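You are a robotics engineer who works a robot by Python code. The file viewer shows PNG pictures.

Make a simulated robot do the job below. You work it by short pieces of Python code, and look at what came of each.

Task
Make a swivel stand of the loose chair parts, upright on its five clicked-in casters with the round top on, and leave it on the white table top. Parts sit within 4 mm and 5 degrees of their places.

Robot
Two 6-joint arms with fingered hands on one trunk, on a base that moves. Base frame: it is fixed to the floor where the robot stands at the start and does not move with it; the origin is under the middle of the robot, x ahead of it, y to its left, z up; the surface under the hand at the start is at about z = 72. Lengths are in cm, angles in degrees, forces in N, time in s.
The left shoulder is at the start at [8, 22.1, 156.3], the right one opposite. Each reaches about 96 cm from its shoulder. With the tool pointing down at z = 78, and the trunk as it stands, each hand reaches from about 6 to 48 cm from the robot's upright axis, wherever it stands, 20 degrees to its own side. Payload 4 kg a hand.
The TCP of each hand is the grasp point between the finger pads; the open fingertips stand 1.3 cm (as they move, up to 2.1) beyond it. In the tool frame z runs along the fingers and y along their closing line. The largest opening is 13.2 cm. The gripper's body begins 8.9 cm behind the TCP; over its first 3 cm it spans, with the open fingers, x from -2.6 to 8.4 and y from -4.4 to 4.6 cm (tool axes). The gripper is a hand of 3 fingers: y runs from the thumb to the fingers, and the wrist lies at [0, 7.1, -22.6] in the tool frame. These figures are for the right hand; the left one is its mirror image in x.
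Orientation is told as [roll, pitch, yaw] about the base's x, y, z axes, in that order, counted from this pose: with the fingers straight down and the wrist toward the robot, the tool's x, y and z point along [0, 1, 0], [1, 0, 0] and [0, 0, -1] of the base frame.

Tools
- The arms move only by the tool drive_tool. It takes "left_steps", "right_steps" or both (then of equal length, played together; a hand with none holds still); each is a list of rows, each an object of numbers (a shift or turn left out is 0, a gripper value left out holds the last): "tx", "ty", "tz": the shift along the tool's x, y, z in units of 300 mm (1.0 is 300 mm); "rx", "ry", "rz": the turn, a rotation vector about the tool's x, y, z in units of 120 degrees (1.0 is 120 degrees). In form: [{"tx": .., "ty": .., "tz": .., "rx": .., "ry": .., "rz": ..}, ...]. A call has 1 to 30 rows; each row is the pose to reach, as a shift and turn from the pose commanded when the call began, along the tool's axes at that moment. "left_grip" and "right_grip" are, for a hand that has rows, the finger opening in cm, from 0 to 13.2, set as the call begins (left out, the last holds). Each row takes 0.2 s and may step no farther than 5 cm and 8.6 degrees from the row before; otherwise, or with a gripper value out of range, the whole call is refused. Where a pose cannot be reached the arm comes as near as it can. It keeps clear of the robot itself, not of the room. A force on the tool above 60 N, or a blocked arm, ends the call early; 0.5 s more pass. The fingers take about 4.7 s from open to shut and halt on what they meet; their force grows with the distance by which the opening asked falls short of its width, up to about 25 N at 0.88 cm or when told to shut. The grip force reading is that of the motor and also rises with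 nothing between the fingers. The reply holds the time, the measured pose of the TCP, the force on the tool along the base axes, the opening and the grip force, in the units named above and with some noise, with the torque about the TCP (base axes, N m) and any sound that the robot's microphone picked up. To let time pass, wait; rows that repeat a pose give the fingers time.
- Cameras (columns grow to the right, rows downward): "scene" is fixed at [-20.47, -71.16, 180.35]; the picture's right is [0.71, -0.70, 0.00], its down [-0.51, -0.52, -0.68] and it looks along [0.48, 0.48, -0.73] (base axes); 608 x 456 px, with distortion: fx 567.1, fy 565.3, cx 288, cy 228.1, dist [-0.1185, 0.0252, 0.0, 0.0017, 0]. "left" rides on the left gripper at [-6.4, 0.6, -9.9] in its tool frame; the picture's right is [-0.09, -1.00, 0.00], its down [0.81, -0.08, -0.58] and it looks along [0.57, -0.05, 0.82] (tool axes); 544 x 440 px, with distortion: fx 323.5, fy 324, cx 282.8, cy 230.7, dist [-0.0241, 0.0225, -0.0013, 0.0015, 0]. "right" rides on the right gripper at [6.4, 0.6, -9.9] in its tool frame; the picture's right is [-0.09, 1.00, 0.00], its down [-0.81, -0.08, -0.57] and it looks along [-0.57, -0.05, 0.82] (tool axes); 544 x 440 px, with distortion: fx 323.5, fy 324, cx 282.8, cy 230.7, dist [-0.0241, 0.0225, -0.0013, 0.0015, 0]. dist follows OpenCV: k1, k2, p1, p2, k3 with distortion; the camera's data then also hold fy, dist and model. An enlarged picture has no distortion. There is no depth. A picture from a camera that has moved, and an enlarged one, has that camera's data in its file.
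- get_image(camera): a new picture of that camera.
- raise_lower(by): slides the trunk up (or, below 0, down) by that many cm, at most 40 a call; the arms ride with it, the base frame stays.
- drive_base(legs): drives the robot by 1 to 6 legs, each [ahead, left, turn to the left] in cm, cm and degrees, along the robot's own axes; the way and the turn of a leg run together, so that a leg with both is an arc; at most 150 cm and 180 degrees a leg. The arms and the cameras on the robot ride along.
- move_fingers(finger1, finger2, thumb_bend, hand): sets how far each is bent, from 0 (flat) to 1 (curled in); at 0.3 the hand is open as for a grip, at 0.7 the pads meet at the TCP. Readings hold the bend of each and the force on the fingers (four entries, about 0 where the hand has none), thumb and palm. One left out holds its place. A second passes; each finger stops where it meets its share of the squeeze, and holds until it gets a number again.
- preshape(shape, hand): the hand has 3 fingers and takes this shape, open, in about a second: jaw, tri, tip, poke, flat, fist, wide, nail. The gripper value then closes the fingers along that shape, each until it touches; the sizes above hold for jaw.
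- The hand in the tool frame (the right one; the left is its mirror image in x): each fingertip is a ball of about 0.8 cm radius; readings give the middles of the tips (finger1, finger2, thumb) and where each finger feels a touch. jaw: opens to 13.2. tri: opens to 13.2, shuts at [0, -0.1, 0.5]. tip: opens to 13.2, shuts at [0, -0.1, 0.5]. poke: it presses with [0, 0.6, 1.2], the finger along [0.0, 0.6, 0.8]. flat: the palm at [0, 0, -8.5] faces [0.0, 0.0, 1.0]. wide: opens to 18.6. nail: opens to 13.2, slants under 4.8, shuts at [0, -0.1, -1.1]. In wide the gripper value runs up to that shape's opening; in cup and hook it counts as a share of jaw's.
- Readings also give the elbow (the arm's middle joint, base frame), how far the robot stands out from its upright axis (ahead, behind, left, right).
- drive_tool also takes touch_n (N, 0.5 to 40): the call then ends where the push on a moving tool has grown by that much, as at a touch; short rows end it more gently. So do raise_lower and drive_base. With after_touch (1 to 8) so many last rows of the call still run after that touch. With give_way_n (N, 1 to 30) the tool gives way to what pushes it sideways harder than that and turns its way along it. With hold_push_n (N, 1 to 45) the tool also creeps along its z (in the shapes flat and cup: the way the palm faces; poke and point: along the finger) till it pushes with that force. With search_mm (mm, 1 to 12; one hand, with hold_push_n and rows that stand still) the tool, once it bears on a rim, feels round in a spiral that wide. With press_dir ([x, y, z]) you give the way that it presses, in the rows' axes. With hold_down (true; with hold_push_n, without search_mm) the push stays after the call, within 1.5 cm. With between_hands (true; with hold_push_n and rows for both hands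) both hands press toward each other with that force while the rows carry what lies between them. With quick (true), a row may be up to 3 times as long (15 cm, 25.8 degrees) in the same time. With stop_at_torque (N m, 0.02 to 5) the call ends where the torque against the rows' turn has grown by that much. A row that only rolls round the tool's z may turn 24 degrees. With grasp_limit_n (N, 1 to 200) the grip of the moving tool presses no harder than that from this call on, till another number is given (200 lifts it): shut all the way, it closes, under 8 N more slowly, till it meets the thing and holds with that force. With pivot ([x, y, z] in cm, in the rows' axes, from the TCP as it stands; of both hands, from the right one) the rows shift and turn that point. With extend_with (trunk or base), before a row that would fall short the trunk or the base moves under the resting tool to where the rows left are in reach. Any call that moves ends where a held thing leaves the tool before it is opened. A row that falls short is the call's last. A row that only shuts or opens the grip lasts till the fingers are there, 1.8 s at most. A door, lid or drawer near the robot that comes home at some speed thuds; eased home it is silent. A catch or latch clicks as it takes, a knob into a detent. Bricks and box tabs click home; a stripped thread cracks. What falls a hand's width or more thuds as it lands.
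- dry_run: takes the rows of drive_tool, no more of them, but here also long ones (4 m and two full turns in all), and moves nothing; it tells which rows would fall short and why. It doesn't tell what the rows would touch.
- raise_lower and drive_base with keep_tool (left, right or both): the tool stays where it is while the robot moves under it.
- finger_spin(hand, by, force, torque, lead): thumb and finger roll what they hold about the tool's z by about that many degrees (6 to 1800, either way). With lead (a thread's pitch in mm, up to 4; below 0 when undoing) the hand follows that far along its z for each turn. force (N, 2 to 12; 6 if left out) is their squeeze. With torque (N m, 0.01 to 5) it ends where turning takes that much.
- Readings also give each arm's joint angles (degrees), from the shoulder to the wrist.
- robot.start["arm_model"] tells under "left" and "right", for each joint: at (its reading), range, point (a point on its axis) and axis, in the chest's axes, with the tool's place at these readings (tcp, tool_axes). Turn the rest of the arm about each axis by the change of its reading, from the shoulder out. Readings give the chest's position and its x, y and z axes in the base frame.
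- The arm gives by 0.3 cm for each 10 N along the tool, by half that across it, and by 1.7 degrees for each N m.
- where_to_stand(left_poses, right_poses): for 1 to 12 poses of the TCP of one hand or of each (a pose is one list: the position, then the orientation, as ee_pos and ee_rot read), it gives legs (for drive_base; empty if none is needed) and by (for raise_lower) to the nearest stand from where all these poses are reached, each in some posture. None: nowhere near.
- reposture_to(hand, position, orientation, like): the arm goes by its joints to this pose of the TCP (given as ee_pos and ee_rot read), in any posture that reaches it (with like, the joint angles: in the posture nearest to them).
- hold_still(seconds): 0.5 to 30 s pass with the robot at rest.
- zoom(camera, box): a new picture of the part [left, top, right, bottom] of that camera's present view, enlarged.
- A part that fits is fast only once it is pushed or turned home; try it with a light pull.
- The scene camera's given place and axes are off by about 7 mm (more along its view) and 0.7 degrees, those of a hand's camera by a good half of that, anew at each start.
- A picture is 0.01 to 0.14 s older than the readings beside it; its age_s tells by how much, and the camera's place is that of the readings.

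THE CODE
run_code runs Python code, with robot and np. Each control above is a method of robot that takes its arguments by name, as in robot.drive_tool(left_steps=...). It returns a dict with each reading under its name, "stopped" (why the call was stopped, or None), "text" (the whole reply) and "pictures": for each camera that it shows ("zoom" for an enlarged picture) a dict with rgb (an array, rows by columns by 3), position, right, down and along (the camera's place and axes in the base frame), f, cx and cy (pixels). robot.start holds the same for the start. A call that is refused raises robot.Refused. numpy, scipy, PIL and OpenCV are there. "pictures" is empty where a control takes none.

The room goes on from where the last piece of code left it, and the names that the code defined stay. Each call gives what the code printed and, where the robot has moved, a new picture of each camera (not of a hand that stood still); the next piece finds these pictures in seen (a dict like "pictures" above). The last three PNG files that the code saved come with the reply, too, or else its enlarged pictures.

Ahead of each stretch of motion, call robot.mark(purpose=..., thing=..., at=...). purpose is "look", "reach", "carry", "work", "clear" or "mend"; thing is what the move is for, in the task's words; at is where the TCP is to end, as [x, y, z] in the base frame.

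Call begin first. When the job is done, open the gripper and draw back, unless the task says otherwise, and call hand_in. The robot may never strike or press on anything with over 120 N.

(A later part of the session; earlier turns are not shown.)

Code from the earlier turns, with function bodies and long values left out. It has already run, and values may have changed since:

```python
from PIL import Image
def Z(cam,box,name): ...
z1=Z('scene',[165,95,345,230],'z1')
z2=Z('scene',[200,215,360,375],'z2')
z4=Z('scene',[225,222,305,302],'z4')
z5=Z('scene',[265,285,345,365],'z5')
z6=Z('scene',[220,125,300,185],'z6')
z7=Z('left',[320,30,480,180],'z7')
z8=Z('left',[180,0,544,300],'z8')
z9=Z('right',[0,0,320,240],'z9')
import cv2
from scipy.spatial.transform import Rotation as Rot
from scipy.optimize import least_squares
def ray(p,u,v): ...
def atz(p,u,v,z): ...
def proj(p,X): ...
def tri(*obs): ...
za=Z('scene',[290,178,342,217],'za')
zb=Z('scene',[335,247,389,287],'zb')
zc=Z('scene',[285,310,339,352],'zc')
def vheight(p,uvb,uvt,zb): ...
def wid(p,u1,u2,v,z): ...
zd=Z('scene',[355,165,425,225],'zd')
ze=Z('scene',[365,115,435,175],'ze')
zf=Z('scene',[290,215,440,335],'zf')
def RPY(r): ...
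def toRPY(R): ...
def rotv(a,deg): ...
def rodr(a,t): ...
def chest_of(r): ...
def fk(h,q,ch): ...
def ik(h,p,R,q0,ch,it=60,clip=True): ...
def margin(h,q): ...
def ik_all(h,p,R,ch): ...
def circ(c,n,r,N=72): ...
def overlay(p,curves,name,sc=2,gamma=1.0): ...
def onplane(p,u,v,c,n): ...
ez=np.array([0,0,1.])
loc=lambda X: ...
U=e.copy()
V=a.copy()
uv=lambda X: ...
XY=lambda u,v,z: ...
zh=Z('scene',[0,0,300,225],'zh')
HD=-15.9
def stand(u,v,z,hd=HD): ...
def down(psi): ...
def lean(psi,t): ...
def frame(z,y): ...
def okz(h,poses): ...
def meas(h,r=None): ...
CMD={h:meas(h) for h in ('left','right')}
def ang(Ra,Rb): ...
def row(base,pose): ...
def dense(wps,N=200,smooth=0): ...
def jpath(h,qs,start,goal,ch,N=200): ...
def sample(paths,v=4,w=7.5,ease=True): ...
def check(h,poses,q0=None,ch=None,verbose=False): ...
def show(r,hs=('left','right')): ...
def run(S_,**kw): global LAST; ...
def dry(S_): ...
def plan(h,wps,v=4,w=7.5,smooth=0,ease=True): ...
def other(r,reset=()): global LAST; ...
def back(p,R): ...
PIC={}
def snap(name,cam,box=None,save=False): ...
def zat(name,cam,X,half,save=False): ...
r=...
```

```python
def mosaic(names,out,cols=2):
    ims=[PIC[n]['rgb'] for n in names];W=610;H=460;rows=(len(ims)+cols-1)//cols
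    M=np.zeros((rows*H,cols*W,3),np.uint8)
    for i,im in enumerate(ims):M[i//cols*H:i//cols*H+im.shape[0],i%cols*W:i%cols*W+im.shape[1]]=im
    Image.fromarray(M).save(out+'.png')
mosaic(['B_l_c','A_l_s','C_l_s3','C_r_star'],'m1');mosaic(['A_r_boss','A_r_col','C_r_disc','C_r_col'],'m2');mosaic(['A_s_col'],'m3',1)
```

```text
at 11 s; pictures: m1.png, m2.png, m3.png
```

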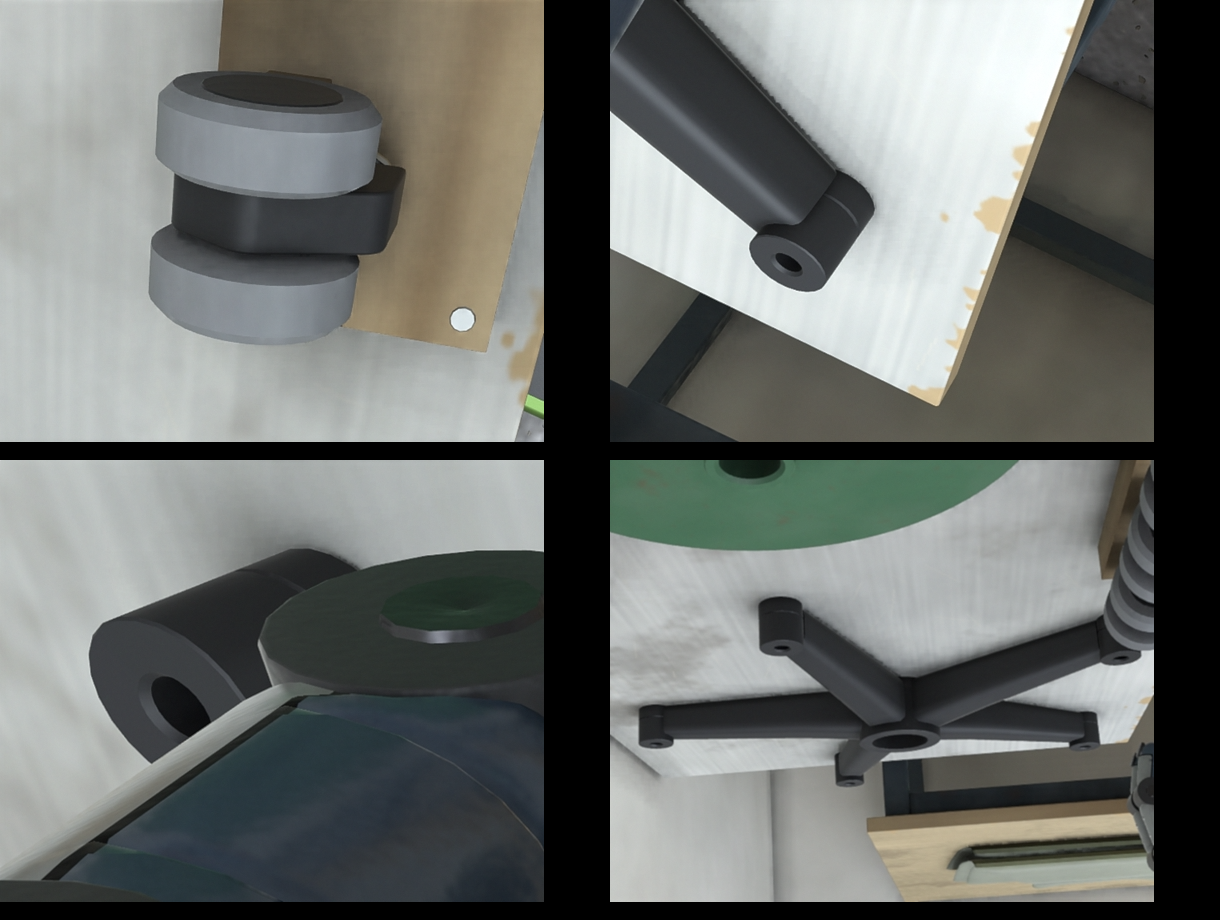

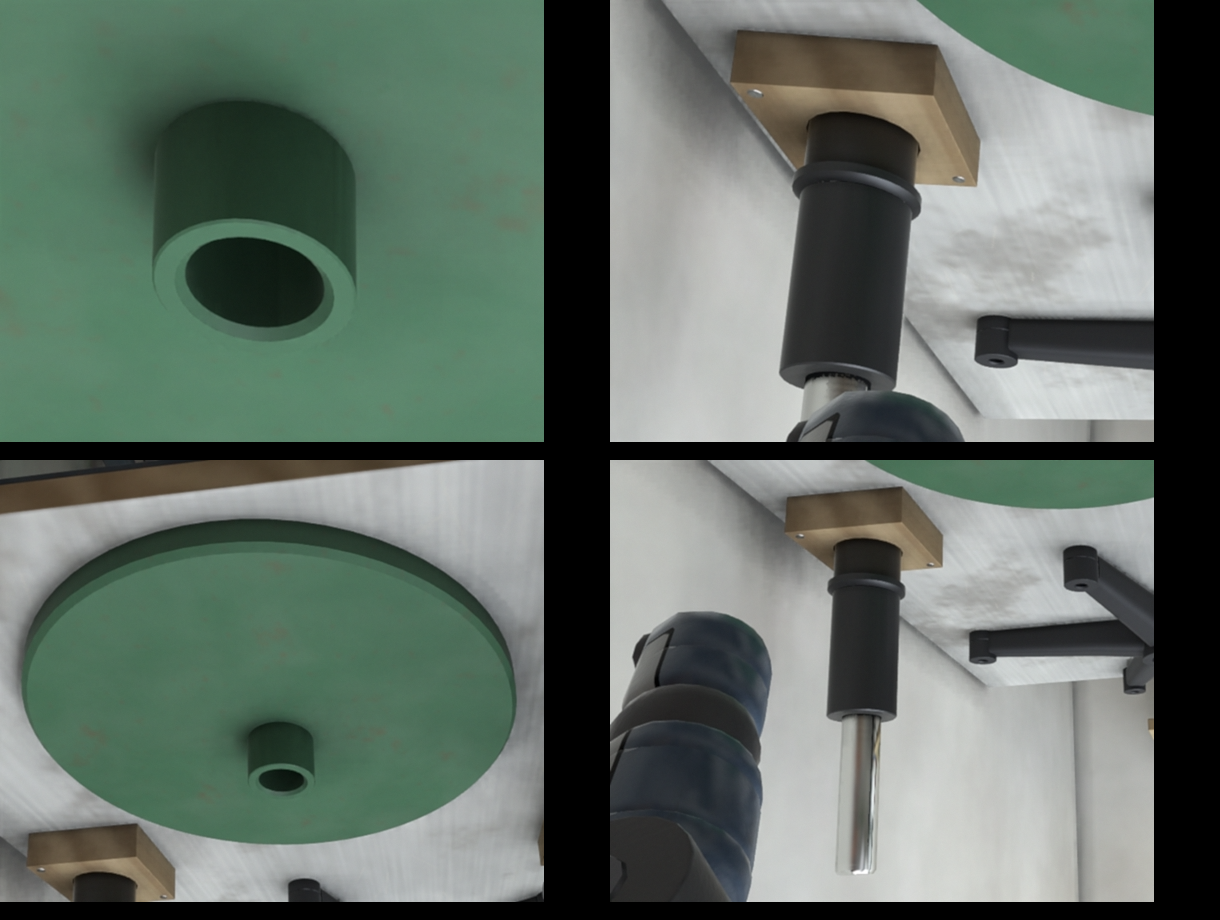

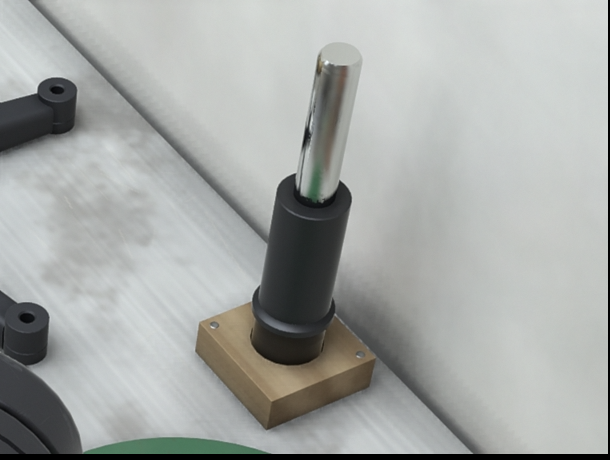

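```python
for n,p,c in [('z1',z1,'scene'),('z2',z2,'scene'),('z4',z4,'scene'),('z5',z5,'scene'),('z6',z6,'scene'),('za',za,'scene'),('zb',zb,'scene'),('zc',zc,'scene'),('zd',zd,'scene'),('ze',ze,'scene'),('zf',zf,'scene'),('zh',zh,'scene'),('S_l7',z7,'left'),('S_l8',z8,'left'),('S_r9',z9,'right')]:
    PIC[n]=dict(p);PIC[n]['cam']=c
OBS=[('z1','s3',277,53.5),('z1','s2',537.5,129.5),('z1','s1',510,331.5),('z1','s0',181,375),('z1','s4',57,184.5),('z6','hub',283.5,201),('za','s1',312,179.5),
('zb','boss',310,178.5),('z4','scL',80,159.5),('z4','bL',56,154),('z5','scR',402,372),('z5','bR1',430,379),('z2','bR2',347,432),('zc','cap5',355,366),('z4','cap1',237.5,152.5),
('zd','k1',127.5,233),('zd','k2',421.5,292),('zd','kc',243,388),('ze','rod',304,67),('zh','tc',310,293),
('S_l7','hub',266,229),('S_l8','s3',145,326),('S_l8','s2',66,11),('S_r9','boss',251,121),
('A_r_star','s1',199,155.5),('A_r_star','s2',39,253.5),('A_r_star','s3',224,320),('A_r_star','s4',446,300.5),('A_r_star','s0',499,208.5),('A_r_star','hub',287.5,273),('A_r_star','k1',7.5,97.5),
('A_r_boss','boss',254.5,286),('A_r_col','k2',145,93),('A_r_col','k1',348,179),('A_r_col','kc',324,95),
('A_l_c','scL',408.5,369.5),('A_l_c','bL',428,403),('A_l_c','cap1',217.5,122),('A_l_s','s4',177.5,262.5),('A_l_s','tc',328,406),
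('B_l_s','s0',280,153.5),('B_l_s2','s4',273.5,179),('B_l_s2','tc',472,349),('B_l_c','scL',462.5,319.5),('B_l_c','bL',487,351),('B_l_c','cap1',272.5,91),
('B_r_star','s1',181.5,152),('B_r_star','s2',78,246.5),('B_r_star','s3',240,289),('B_r_star','s4',434.5,255),('B_r_star','s0',464,166),('B_r_star','hub',281,244.5),('B_r_star','k1',23.5,125),
('C_l_c','scL',471,359),('C_l_c','bL',502,399),('C_l_c','cap1',212,80.5),('C_l_star','s0',448,112),('C_l_star','s4',416.5,410),('C_l_star','s3',80.5,355),('C_l_star','hub',94,218.5),
('C_r_c','scR',191,121),('C_r_c','bR1',168,97),('C_r_c','bR2',481,63),('C_r_c','cap5',256.5,224),
('C_r_star','s1',172,188),('C_r_star','s2',46.5,283),('C_r_star','s3',239.5,322.5),('C_r_star','s4',473.5,286.5),('C_r_star','s0',511,198),('C_r_star','hub',290,280.5),
('C_r_disc','boss',281,321),('C_r_col','k2',189.5,76),('C_r_col','k1',320,104.5),('C_r_col','rod',246,412)]
def grp(n): return n[:3] if PIC[n]['cam']!='scene' else None
def corr(p,c):
    M=np.c_[p['right'],p['down'],p['along']];M2=M@Rot.from_rotvec(np.radians(c[3:])).as_matrix();q=dict(p)
    q['position']=p['position']+M@c[:3];q['right'],q['down'],q['along']=M2.T;return q
def starpt(s,k):
    if k=='hub':return np.array([s[0],s[1],s[5]])
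    t=np.radians(s[3]+72*int(k[1]));return np.array([s[0]+s[2]*np.cos(t),s[1]+s[2]*np.sin(t),s[4]])
EXTRA=[]
def BA():
    global CAL,STAR,PTS,GV
    names=sorted({o[1] for o in OBS if o[1]!='hub' and not(o[1][0]=='s' and o[1][1].isdigit())});gs=sorted({grp(o[0]) for o in OBS}-{None})
    x0=np.r_[np.zeros(18),[62.1,24.9,22.7,216+HD,75.3,77],np.concatenate([tri(*[(PIC[o[0]],o[2],o[3]) for o in OBS if o[1]==n])[0] for n in names]),np.zeros(6*len(gs))]
    def un(x): return dict(zip(('scene','left','right'),x[:18].reshape(3,6))),x[18:24],dict(zip(names,x[24:24+3*len(names)].reshape(-1,3))),dict(zip(gs,x[24+3*len(names):].reshape(-1,6)))
    def f(x):
        cal,s,pts,gv=un(x);res=[];cache={}
        for n,k,u,v in OBS:
            if n not in cache:cache[n]=corr(PIC[n],cal[PIC[n]['cam']]+gv.get(grp(n),0))
            res+=list((proj(cache[n],pts[k] if k in pts else starpt(s,k))[0]-[u,v])/1.0)
        res+=list(cal['scene']/[.5,.5,.9,.5,.5,.5])+list(cal['left']/[.25,.25,.45,.3,.3,.3])+list(cal['right']/[.25,.25,.45,.3,.3,.3])
        for g in gs:res+=list(gv[g]/[.04,.04,.04,.07,.07,.07])
        for fn in EXTRA:res+=list(fn(cal,s,pts))
        return np.array(res)
    o=least_squares(f,x0,loss='soft_l1',f_scale=2);CAL,STAR,PTS,GV=un(o.x);sd=np.sqrt(np.diag(np.linalg.inv(o.jac.T@o.jac)));c2,s2,p2,_=un(sd)
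    print('cost',o.cost,'n',len(o.fun)-len(o.x))
    for k in CAL:print(k,CAL[k],'+-',c2[k])
    print('star',STAR,s2)
    for k in PTS:print(k,PTS[k],uv(PTS[k]),p2[k])
    for k in GV:print(k,GV[k])
    rr=o.fun[:2*len(OBS)].reshape(-1,2)
    for ob,x in zip(OBS,rr):
        if np.abs(x).max()>2:print('res',ob,x)
BA()
def cp(n): p=PIC[n];return corr(p,CAL[p['cam']]+GV.get(grp(n),0))
```

```text
cost 23.389121478861192 n 103
scene [-0.36 -0.12  0.49 -0.38  0.42 -0.27] +- [0.27 0.25 0.29 0.1  0.1  0.09]
left [-0.18  0.22  0.05  0.1   0.16  0.2 ] +- [0.12 0.09 0.24 0.1  0.12 0.1 ]
right [-0.32 -0.04 -0.15 -0.1   0.21  0.06] +- [0.09 0.18 0.15 0.09 0.11 0.09]
star [ 61.27  22.82  22.4  200.02  75.7   77.29] [0.12 0.16 0.04 0.09 0.23 0.24]
bL [31.73  3.92 74.73] [ 1.46 -9.03 74.73] [0.1  0.17 0.27]
bR1 [ 29.38 -33.53  74.48] [  9.46 -45.69  74.48] [0.09 0.12 0.24]
bR2 [ 21.75 -31.47  74.62] [  1.56 -45.8   74.62] [0.1  0.14 0.24]
boss [ 51.87 -23.92  76.69] [ 28.45 -30.28  76.69] [0.05 0.1  0.22]
cap1 [35.68 -3.62 78.02] [  7.32 -15.2   78.02] [0.1  0.15 0.26]
cap5 [ 27.68 -31.85  77.73] [  7.36 -44.54  77.73] [0.09 0.11 0.23]
k1 [71.33 -9.18 75.32] [ 43.13 -10.77  75.32] [0.11 0.14 0.24]
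k2 [ 76.43 -18.28  75.29] [ 50.53 -18.13  75.29] [0.13 0.13 0.25]
kc [ 68.29 -16.84  75.3 ] [ 42.31 -18.98  75.3 ] [0.11 0.13 0.25]
rod [ 74.05 -13.56 100.05] [ 46.95 -14.24 100.05] [0.13 0.14 0.22]
scL [32.31  2.99 74.71] [ 2.27 -9.76 74.71] [0.1  0.17 0.27]
scR [ 28.83 -32.6   74.57] [  8.68 -44.95  74.57] [0.09 0.12 0.24]
tc [44.7  54.44 72.14] [ 0.1  43.12 72.14] [0.19 0.46 0.32]
A_l [-0.02 -0.06 -0.03  0.07 -0.05 -0.02]
A_r [ 0.   -0.04 -0.02  0.09  0.04  0.05]
B_l [ 0.01  0.02  0.   -0.03  0.02  0.  ]
B_r [-0.01  0.01 -0.   -0.05 -0.04 -0.03]
C_l [ 0.02  0.04  0.02 -0.04  0.07  0.  ]
C_r [ 0.02  0.01  0.02 -0.02  0.04  0.  ]
S_l [-0.01  0.    0.01  0.01 -0.03  0.03]
S_r [-0.02  0.01  0.   -0.02 -0.03 -0.02]
at 11 s; pictures: none, as the robot has not moved
```

```python
snap('C_l_f','left',[90,125,235,255]);snap('C_l_t','left',[370,175,490,275])
p,R=meas('left')
for n in ('C_l_f','C_l_t'):
    q=cp(n);cs=[]
    for t in ([-1.2,4.84,.54],[1.2,4.82,.52],[0,-4.89,.4]):
        X=p+R@t;cs+= [circ(X,X-q['position'],.8),[X]]
    overlay(q,cs,'o_'+n,sc=1,gamma=.7)
dv=PTS['cap1']-PTS['cap5'];print(np.degrees(np.arctan2(dv[1],dv[0])),np.linalg.norm(dv)/4)
def caster_curves(C,E,A,Zv=ez):
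    cs=[circ(C+s*A,A,r) for s,r in [(-2.56,1.55),(-2.5,2.15),(-2.2,2.5),(-1.05,2.5),(1.05,2.5),(2.2,2.5)]]
    for s in (-.9,.9):cs.append(np.array([C+s*A+x*E+z*Zv for x,z in [(-3,-2.7),(-3,0),(0.3,1.3),(2,.1)]]))
    cs.append(circ(C-2*E-3.0*Zv,Zv,.8));return cs
C1=PTS['cap1']+2.56*V
overlay(cp('C_l_c'),caster_curves(C1,U,V),'o1',gamma=.7)
```

```text
74.1704910735007 7.334699298979659
at 11 s; pictures: o_C_l_f.png, o_C_l_t.png, o1.png
```

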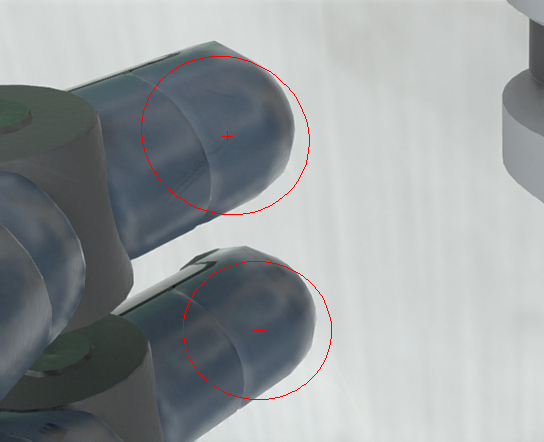

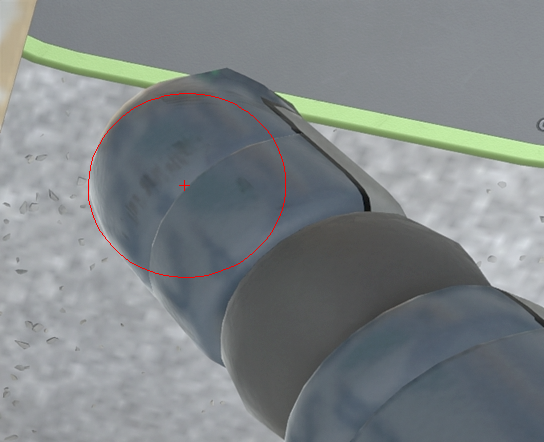

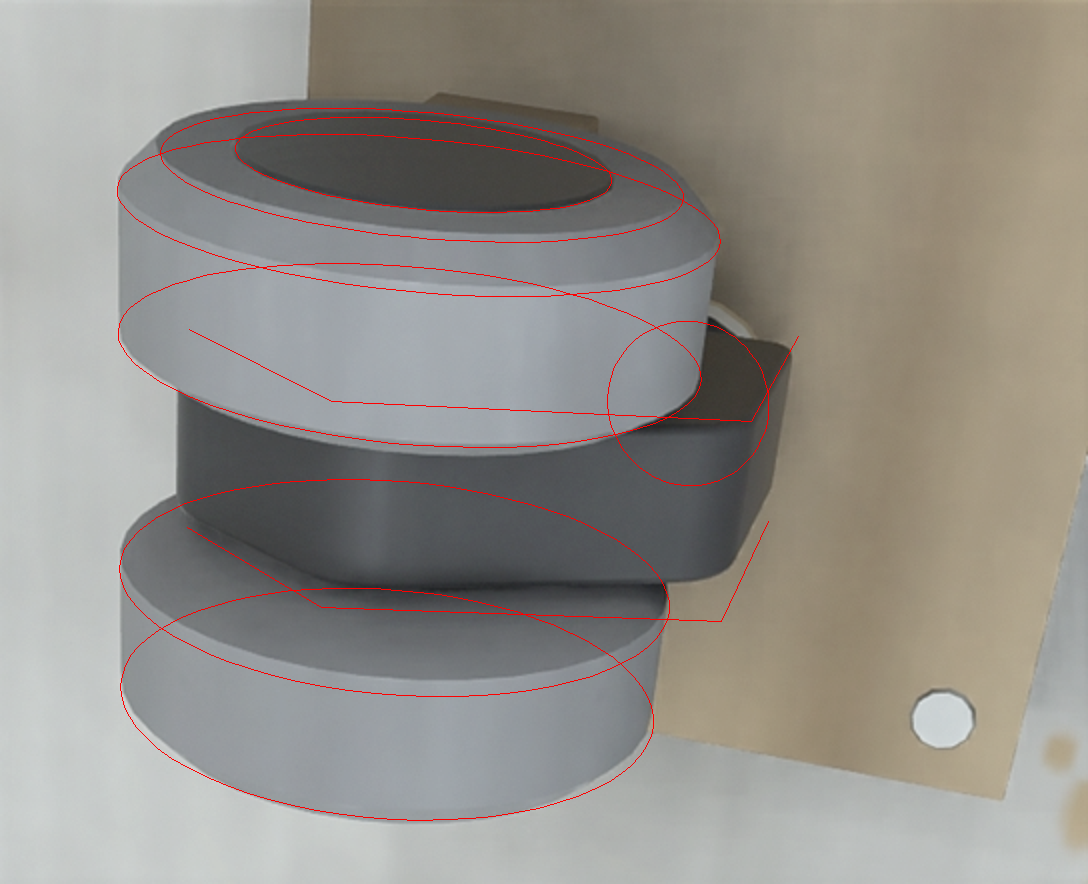

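```python
C1=PTS['cap1']+2.5*V
def gpose(C,psi=0):
    R=lean(psi,15);return C-.30*R[:,1]-.4*R[:,2],R
g=gpose(C1)
robot.mark(purpose='reach',thing='first caster',at=list(g[0]))
P=plan('left',[(g[0]-4*g[1][:,2],g[1]),g],v=2.5,smooth=2);check('left',P['left'])
r=run(P)
snap('D_l_c','left',[170,100,400,285]);overlay(cp('D_l_c'),caster_curves(C1,U,V),'o1',gamma=.7)
```

```text
left rows 6 margin 10 err 0.00 maxstep 4 end q [-53.  -9.   0.  87.  20. -94.  53.]
t 12.3 stopped: None chest [12.84, 8.44, 149.94]
left pos [36.02 -1.22 78.37] uv [  6.99 -12.79  78.37] rot [0.1, -14.8, -15.8] err [ 0.03 -0.11  0.04] 0.26 
   F [0.3, -0.1, -0.8] T [-0.02, -0.02, 0.0] w 7.99 gf 0.1 ff [0.0, 0.0, 0.0, 0.0, 0.0, 0.1] 
   tips [[-1.28, 4.91, 0.52], [1.18, 4.78, 0.54], [-0.04, -4.89, 0.4]] q [-54.0, -8.9, 0.0, 87.9, 20.3, -93.9, 53.4]
  + left joints allow a turn about the tool's z of [240.0, -100.0]
at 12 s; pictures: scene, left, o1.png
```

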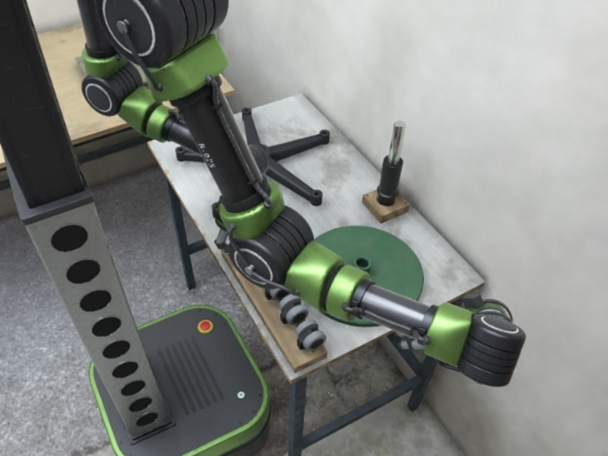

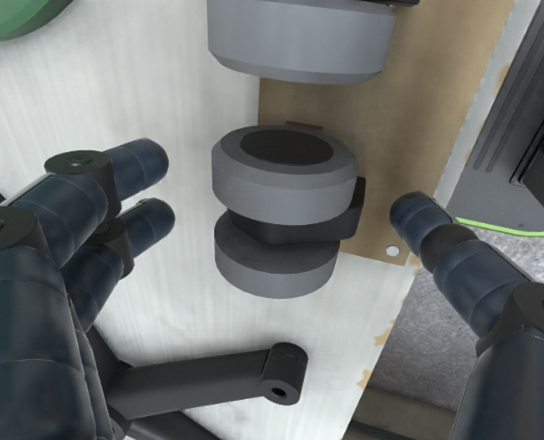

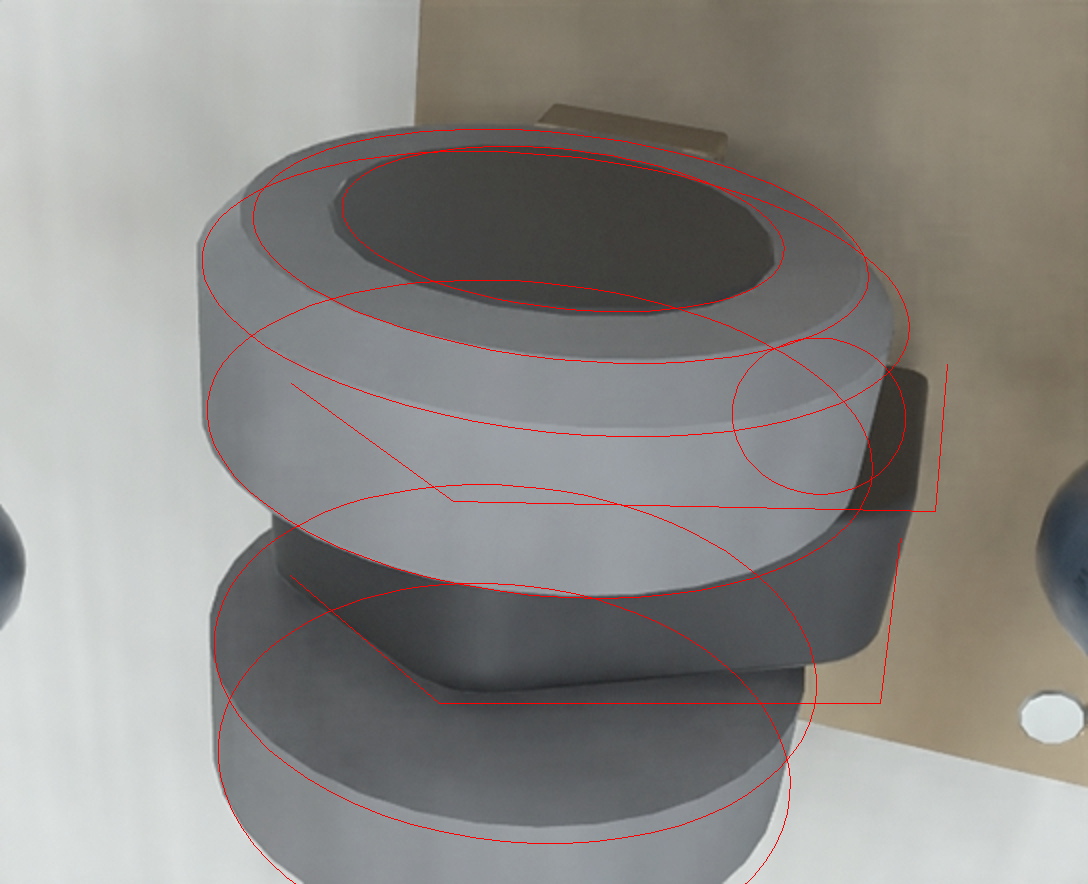

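```python
snap('D_l_s','left',[240,325,332,400]);snap('D_l_sc','left',[345,215,437,290])
def still(h,n,**kw): return run({h:[CMD[h]]*n},**kw)
r=still('left',2,left_grip=4.0)
for k in r:
    if 'touch' in k:print(k,r[k])
snap('E_l_c','left',[170,100,400,285]);overlay(cp('E_l_c'),caster_curves(C1,U,V),'o1',gamma=.7)
mosaic(['D_l_s','D_l_sc'],'m1')
```

```text
t 13.6 stopped: None chest [12.83, 8.44, 149.94]
left pos [36.03 -1.17 78.4 ] uv [  6.99 -12.74  78.4 ] rot [0.0, -14.9, -15.8] err [ 0.04 -0.06  0.07] 0.14 
   F [-0.6, -0.3, 1.9] T [0.01, -0.08, 0.0] w 5.01 gf 25.4 ff [12.2, 10.7, 0.1, 0.1, 21.7, 0.0] 
   tips [[-1.15, 3.42, 0.44], [1.16, 3.26, 0.51], [-0.02, -3.13, 0.26]] q [-54.0, -9.0, 0.0, 88.1, 20.2, -93.9, 53.4]
  + left_mean force [-0.26, -0.06, 0.39]
  + left_touch [[-1.17, 2.88, 0.52], [1.43, 2.82, 0.47], [0.03, -2.63, 0.58]]
  + right_mean force [0.12, 0.11, -0.33]
  + left joints allow a turn about the tool's z of [240.0, -100.0]
left_touch [[-1.17, 2.88, 0.52], [1.43, 2.82, 0.47], [0.03, -2.63, 0.58]]
at 14 s; pictures: scene, left, o1.png, m1.png
```

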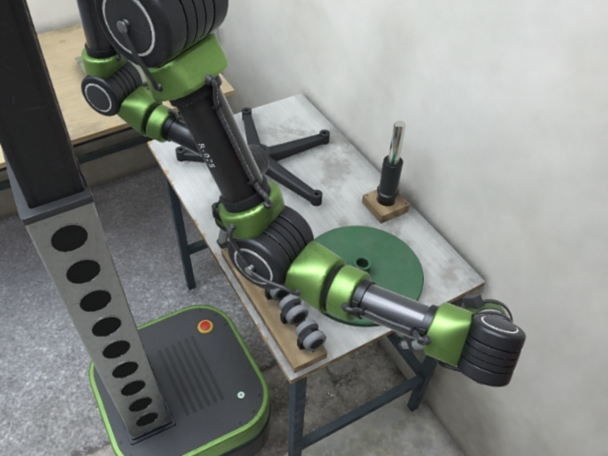

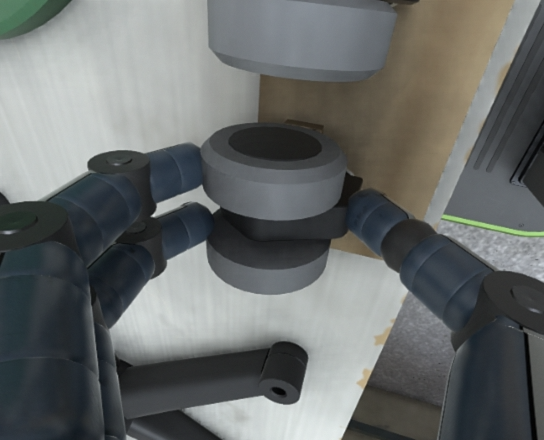

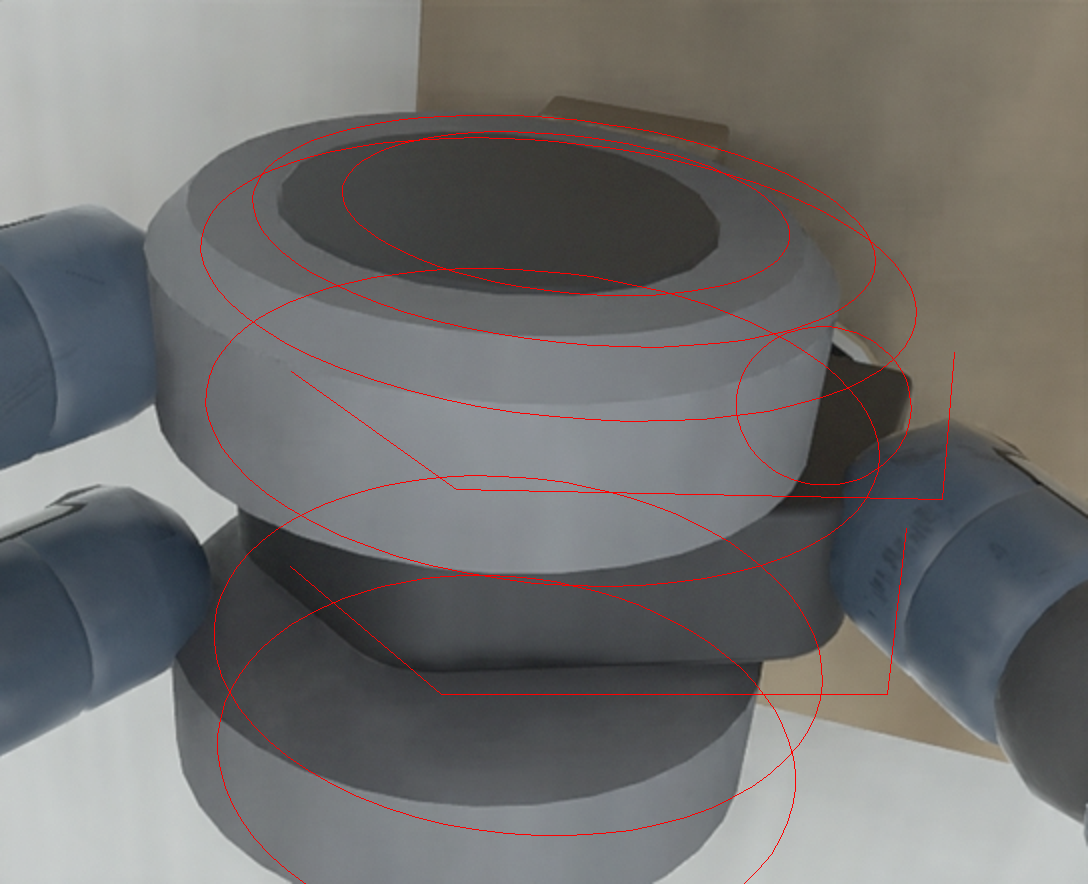

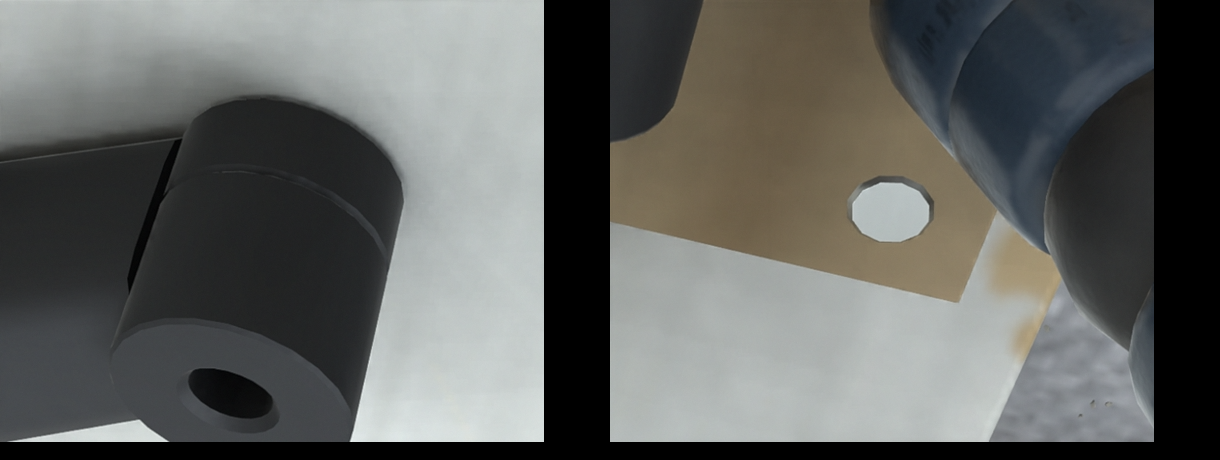

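```python
OBS+=[('D_l_s','s0',230,400),('D_l_sc','scL',281,211),('D_l_sc','bL',349,303),('D_l_c','cap1',276,115)]
BA()
SK=[starpt(STAR,'s%d'%i) for i in range(5)];print([uv(s) for s in SK])
p,R=meas('left');tip_t=R.T@(PTS['cap1']+2.5*V-1.9*U-5.4*ez-p);print(tip_t)
Rs=lean(10,15);hov=(SK[0]+1.6*ez-Rs@tip_t,Rs)
robot.mark(purpose='carry',thing='first caster',at=list(hov[0]-3.8*ez))
c=CMD['left'];P=plan('left',[(c[0]+3*ez,c[1])],v=1.2)['left']
P+=sample({'left':dense([P[-1],(c[0]+5.5*ez,c[1]),hov],smooth=1.5)},3.5)['left'];check('left',P)
r=run({'left':P+[P[-1]]*2})
snap('F_l_c','left',[170,100,400,285],True)
zat('F_r_c','right',SK[0]+4*ez,46);Image.fromarray(PIC['F_r_c']['rgb']).resize((1088,884),Image.BICUBIC).save('side.png')
```

```text
cost 26.5991431491258 n 111
scene [-0.32 -0.1   0.47 -0.36  0.4  -0.27] +- [0.26 0.24 0.29 0.09 0.1  0.08]
left [-0.15  0.23  0.06  0.1   0.11  0.17] +- [0.11 0.08 0.23 0.09 0.11 0.09]
right [-0.32 -0.03 -0.16 -0.1   0.21  0.06] +- [0.09 0.18 0.15 0.09 0.11 0.09]
star [ 61.28  22.84  22.41 200.02  75.7   77.3 ] [0.12 0.15 0.04 0.09 0.23 0.23]
bL [31.77  3.96 74.69] [ 1.48 -8.98 74.69] [0.09 0.15 0.24]
bR1 [ 29.38 -33.55  74.5 ] [  9.46 -45.7   74.5 ] [0.09 0.12 0.23]
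bR2 [ 21.75 -31.48  74.64] [  1.56 -45.81  74.64] [0.1  0.14 0.24]
boss [ 51.87 -23.92  76.71] [ 28.46 -30.29  76.71] [0.05 0.09 0.22]
cap1 [35.72 -3.6  77.98] [  7.35 -15.16  77.98] [0.1  0.14 0.25]
cap5 [ 27.68 -31.86  77.75] [  7.36 -44.55  77.75] [0.09 0.11 0.22]
k1 [71.34 -9.17 75.32] [ 43.14 -10.77  75.32] [0.11 0.13 0.23]
k2 [ 76.45 -18.27  75.29] [ 50.54 -18.12  75.29] [0.13 0.13 0.24]
kc [ 68.3  -16.84  75.31] [ 42.32 -18.97  75.31] [0.11 0.13 0.24]
rod [ 74.06 -13.57 100.07] [ 46.96 -14.25 100.07] [0.13 0.13 0.22]
scL [32.32  3.01 74.7 ] [ 2.28 -9.74 74.7 ] [0.09 0.15 0.24]
scR [ 28.83 -32.62  74.59] [  8.68 -44.96  74.59] [0.09 0.12 0.23]
tc [44.71 54.45 72.15] [ 0.09 43.13 72.15] [0.19 0.46 0.31]
A_l [-0.03 -0.06 -0.03  0.08 -0.04 -0.03]
A_r [ 0.   -0.04 -0.02  0.09  0.04  0.05]
B_l [ 0.    0.02  0.01 -0.04  0.03 -0.02]
B_r [-0.01  0.01 -0.   -0.05 -0.05 -0.03]
C_l [ 0.    0.05  0.03 -0.03  0.08 -0.01]
C_r [ 0.01  0.01  0.02 -0.01  0.04  0.  ]
D_l [ 0.03 -0.01 -0.01 -0.01 -0.02  0.05]
S_l [-0.01  0.    0.01  0.01 -0.03  0.03]
S_r [-0.01  0.01  0.   -0.02 -0.02 -0.02]
[array([ 6.55,  4.12, 75.7 ]), array([31.59, -4.06, 75.7 ]), array([47.1 , 17.23, 75.7 ]), array([31.65, 38.57, 75.7 ]), array([ 6.58, 30.46, 75.7 ])]
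[ 0.08 -2.98  5.23]
left rows 13 margin 11 err 0.01 maxstep 6 end q [ -21.  -26.    0.  109.   13. -104.   33.]
t 15.4 stopped: stopped in row 7 (left hand): the held thing left the tool; the commanded pose is now the measured one chest [12.84, 8.47, 149.94]
left pos [36.27 -0.4  83.13] uv [  7.01 -11.94  83.13] rot [-0.1, -14.8, -15.3] err [0. 0. 0.] 0.0 
   F [-0.3, 0.1, 0.4] T [-0.04, -0.01, -0.02] w 3.93 gf 0.0 ff [0.1, 0.0, 0.0, 0.0, 0.0, 0.0] 
   tips [[-1.22, 2.74, 0.5], [1.17, 2.72, 0.48], [0.0, -2.87, 0.44]] q [-53.2, -11.8, 0.0, 98.7, 20.6, -101.4, 55.8]
  + left joints allow a turn about the tool's z of [30.0, -100.0]
  + stopped in row 7 (left hand) the held thing left the tool; the commanded pose is now the measured one
at 15 s; pictures: scene, left, F_l_c.png, side.png
```

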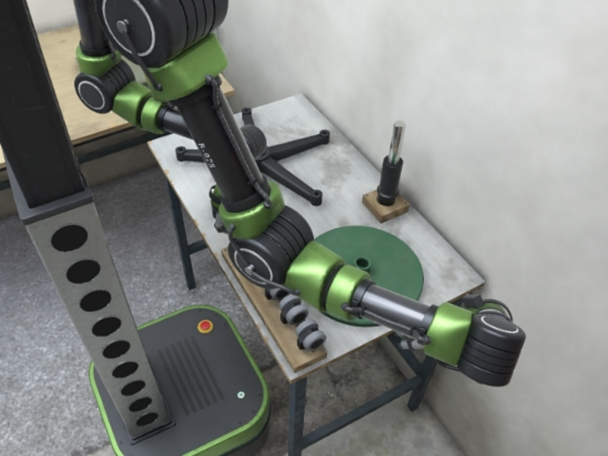

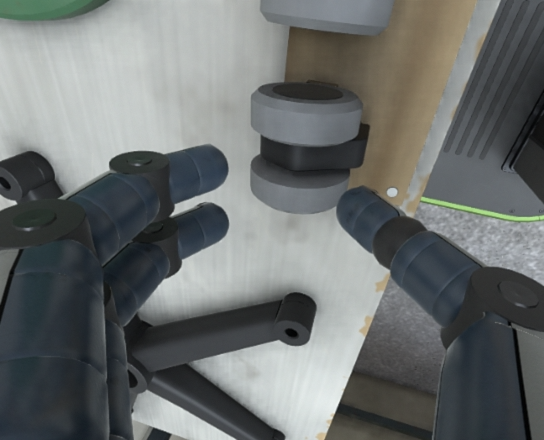

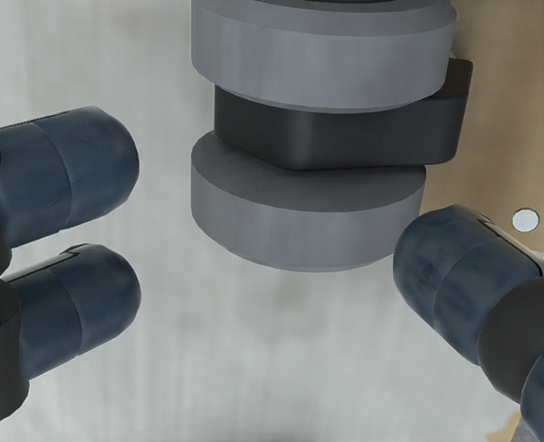

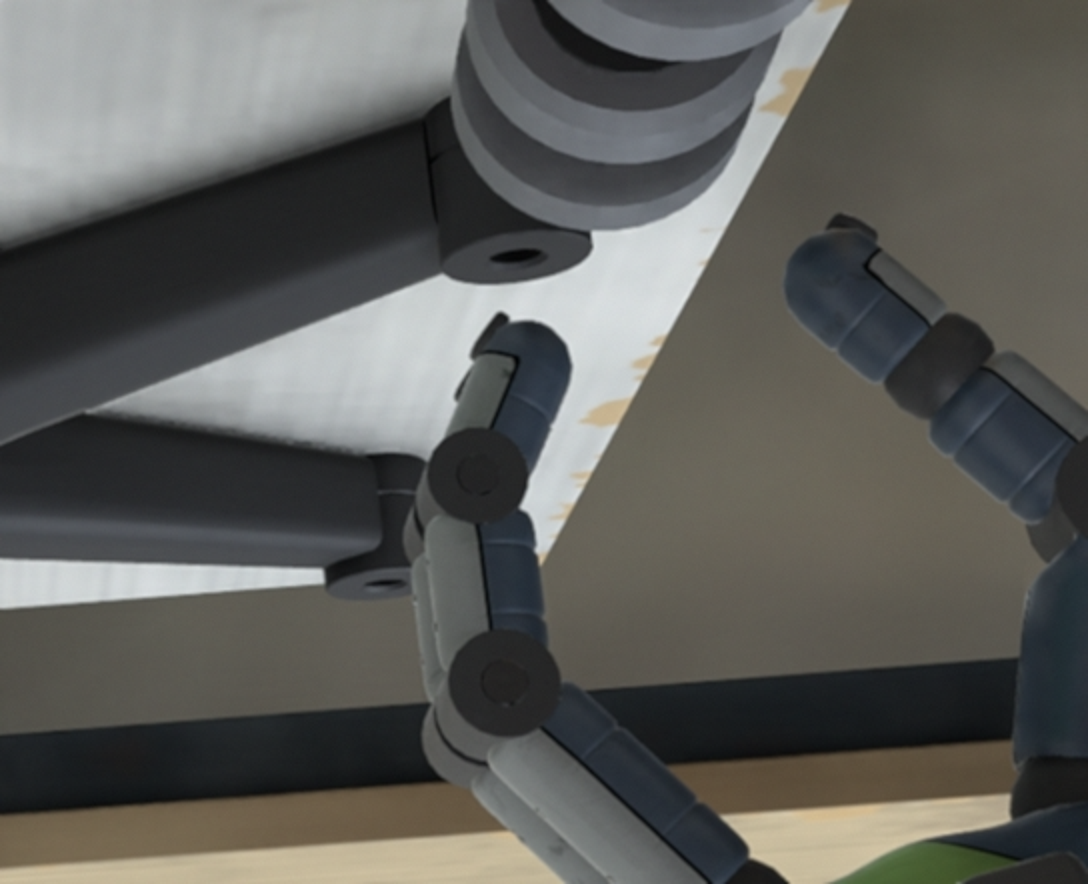

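```python
snap('F_l_c2','left',[240,65,380,180])
def rect(n,C,E,Zv,half=3.2,N=480):
    q=cp(n);g=np.linspace(-half,half,N);X=C+g[None,:,None]*E-g[:,None,None]*Zv;m=proj(q,X.reshape(-1,3)).reshape(N,N,2).astype(np.float32)
    return cv2.remap(q['rgb'],m[...,0],m[...,1],cv2.INTER_CUBIC)
ims=[rect(n,PTS['cap1'],U,ez) for n in ('A_l_c','D_l_c','E_l_c','F_l_c2')]
M=np.vstack([np.hstack(ims[:2]),np.hstack(ims[2:])]);Image.fromarray((255*(M/255.)**.6).astype(np.uint8)).save('m1.png')
def enh(n,out):
    im=PIC[n]['rgb'].astype(np.float32).mean(2);im=cv2.GaussianBlur(im,(0,0),1.0);d=im-cv2.GaussianBlur(im,(0,0),5);return np.clip(128+d*18,0,255).astype(np.uint8)
Image.fromarray(np.vstack([np.hstack([enh('C_l_c',0),enh('D_l_c',0)]),np.hstack([enh('E_l_c',0),enh('F_l_c2',0)])])).save('m2.png')
```

```text
at 15 s; pictures: m1.png, m2.png
```

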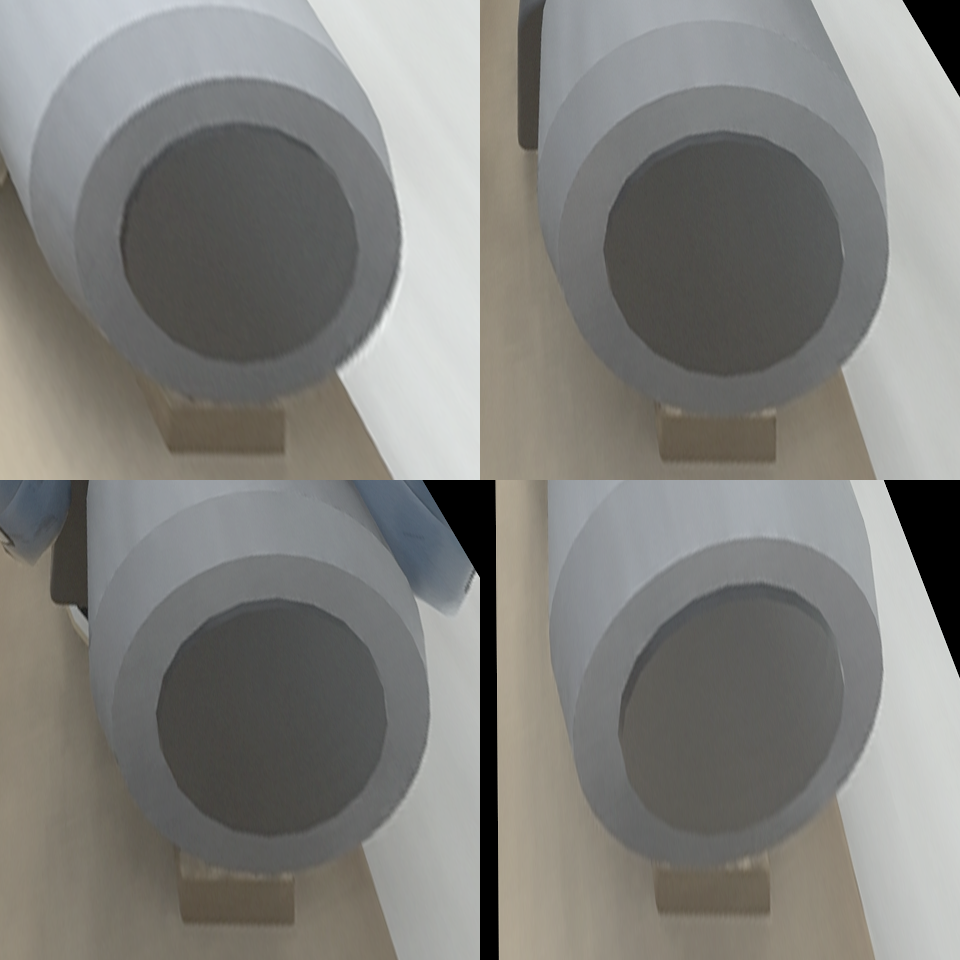

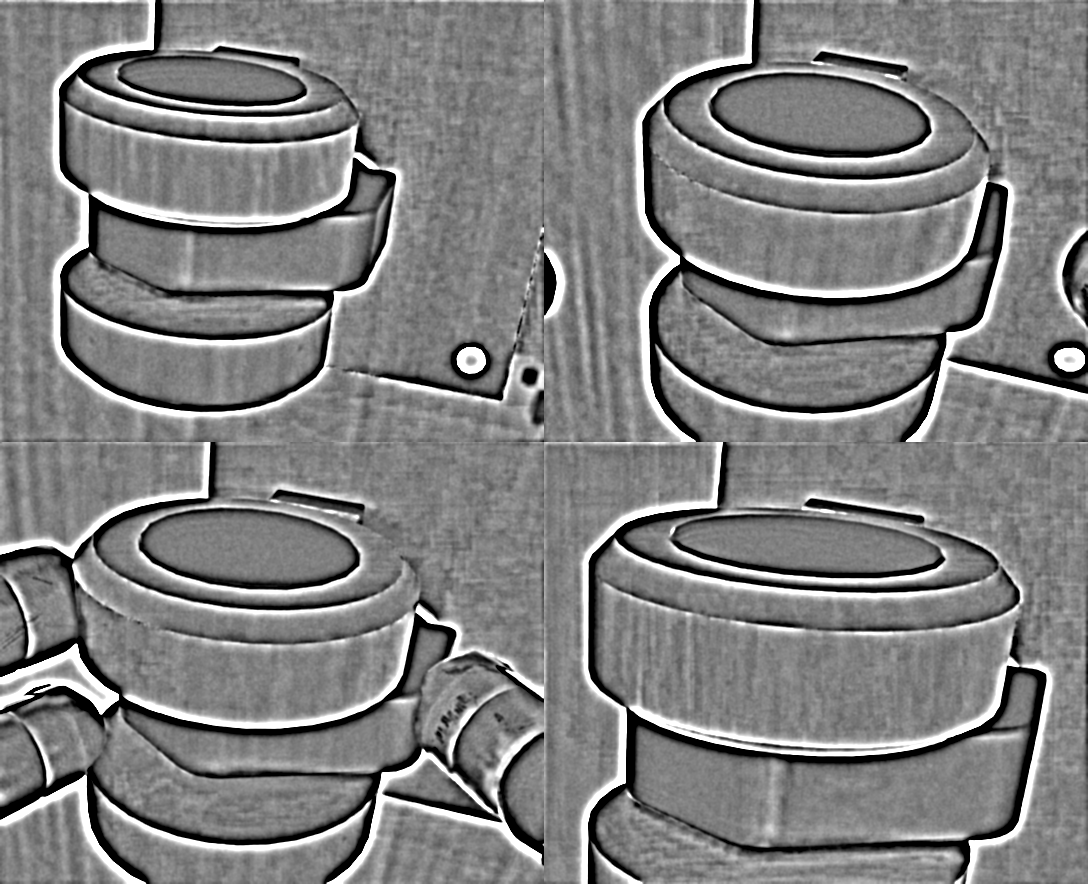

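```python
from scipy.ndimage import map_coordinates,gaussian_filter
def edges(q,curve,pol,rng,thr=0.8):
    if 'g' not in q:q['g']=gaussian_filter(q['rgb'].astype(float).mean(2),1.0)
    p=proj(q,curve);t=np.gradient(p,axis=0);t/=np.linalg.norm(t,axis=1)[:,None]+1e-9;n=np.c_[t[:,1],-t[:,0]]
    s=np.arange(-rng,rng+.01,.25);pts=p[:,None]+s[None,:,None]*n[:,None];I=map_coordinates(q['g'],[pts[...,1],pts[...,0]],order=1,mode='nearest')
    G=np.gradient(gaussian_filter(I,(0,2)),axis=1)*4;G=np.abs(G) if pol==0 else G*pol;k=G.argmax(1);H,W=q['g'].shape
    ok=(G.max(1)>thr)&(k>0)&(k<len(s)-1)&(p[:,0]>2)&(p[:,0]<W-3)&(p[:,1]>2)&(p[:,1]<H-3)
    return pts[np.arange(len(p)),k],n,ok
def arc(s,r,a0,a1,N=40):
    t=np.radians(np.linspace(a0,a1,N));return np.c_[r*np.cos(t),np.full(N,s),r*np.sin(t)]
def seg(a,b,N=14): return np.linspace(np.array(a,float),np.array(b,float),N)
# local axes: x stem->axle, y along axle (away from the camera), z up
SH=np.array([2.46,1.55,2.4,2.15,2.12,0.93,1.0,2.5,-2.93,2.12,-2.65,0.8])
def cmodel(sh,body=True):
    sc_,rc,sf,rf,so,si,si2,r,ef,et,zb_,hb=sh
    m=[arc(-sc_,rc,0,355,60),arc(-sf,rf,10,170),arc(-so,r,60,170),arc(-si,r,40,140),arc(si2,r,30,150),arc(so,r,15,50,16),arc(-sf,rf,290,340,16),seg((r,-2,0),(r,-1.2,0),8),seg((r,1.2,0),(r,2,0),8)]
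    if body:m+=[seg((ef+.05,-hb+.1,-2.4),(ef+.05,-hb+.1,-1.6)),seg((et,0,-.2),(et,.5,-.2),8)]
    return m
def fitc(qs,C,R,shape=False,body=True,rngs=(10,6,4,3),lockpitch=False,out=None):
    global SH
    x=np.r_[np.zeros(6),SH] if shape else np.zeros(6);SH0=SH.copy()
    def cur(x):
        Rr=R@Rot.from_rotvec(np.radians(x[3:6])).as_matrix();return [C+x[:3]+c@Rr.T for c in cmodel(x[6:] if shape else SH,body)]
    for rng in rngs:
        E=[[edges(q,c,0,rng) for c in cur(x)] for q in qs]
        def f(x):
            cs=cur(x);res=[(((proj(q,c)-e_[0])*e_[1]).sum(1))[e_[2]] for q,Eq in zip(qs,E) for c,e_ in zip(cs,Eq)]
            res.append(x[3:6]*np.array([.3,30 if lockpitch else .3,.3]))
            if shape:res.append((x[6:]-SH0)*10)
            return np.concatenate(res)
        o=least_squares(f,x,loss='cauchy',f_scale=max(1,rng/4));x=o.x
    if shape:SH=x[6:]
    if out:overlay(qs[-1],cur(x),out,gamma=.7)
    print('fit med %.2f n %d'%(np.median(np.abs(o.fun)),len(o.fun)),x[:6])
    return C+x[:3],R@Rot.from_rotvec(np.radians(x[3:6])).as_matrix()
RT=np.c_[U,V,ez]
C0,Rc0=fitc([cp(n) for n in ('B_l_c','C_l_c','D_l_c')],PTS['cap1']+2.44*V,RT,shape=True,lockpitch=True,rngs=(6,4,3,3),out='o1');print(uv(C0),SH)
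Cn,Rn=fitc([cp('F_l_c2')],C0+.1*V,RT@rotv(ez,3),lockpitch=True,rngs=(16,10,6,4,3),out='o2');print(uv(Cn),np.degrees(Rot.from_matrix(RT.T@Rn).as_rotvec()))
Ce,Re=fitc([cp('E_l_c')],C0+.4*U,RT@rotv([0,1,0],3),rngs=(10,6,4,3),out='o3');print(uv(Ce),np.degrees(Rot.from_matrix(RT.T@Re).as_rotvec()))
```

```text
fit med 0.49 n 862 [ 0.08  0.06 -0.19 -0.17 -0.   -0.16]
[  7.41 -12.64  77.79] [ 2.51  1.6   2.5   2.2   2.21  0.91  1.01  2.53 -3.09  2.24 -2.65  0.57]
fit med 0.50 n 232 [ 0.05 -0.06  0.02 -0.32  0.   -0.42]
[  7.47 -12.59  77.81] [-0.32 -0.    2.58]
fit med 0.27 n 263 [ 0.05  0.09 -0.07 -0.17  1.87  0.57]
[  7.84 -12.54  77.72] [-0.15  4.87  0.58]
at 15 s; pictures: o1.png, o2.png, o3.png
```

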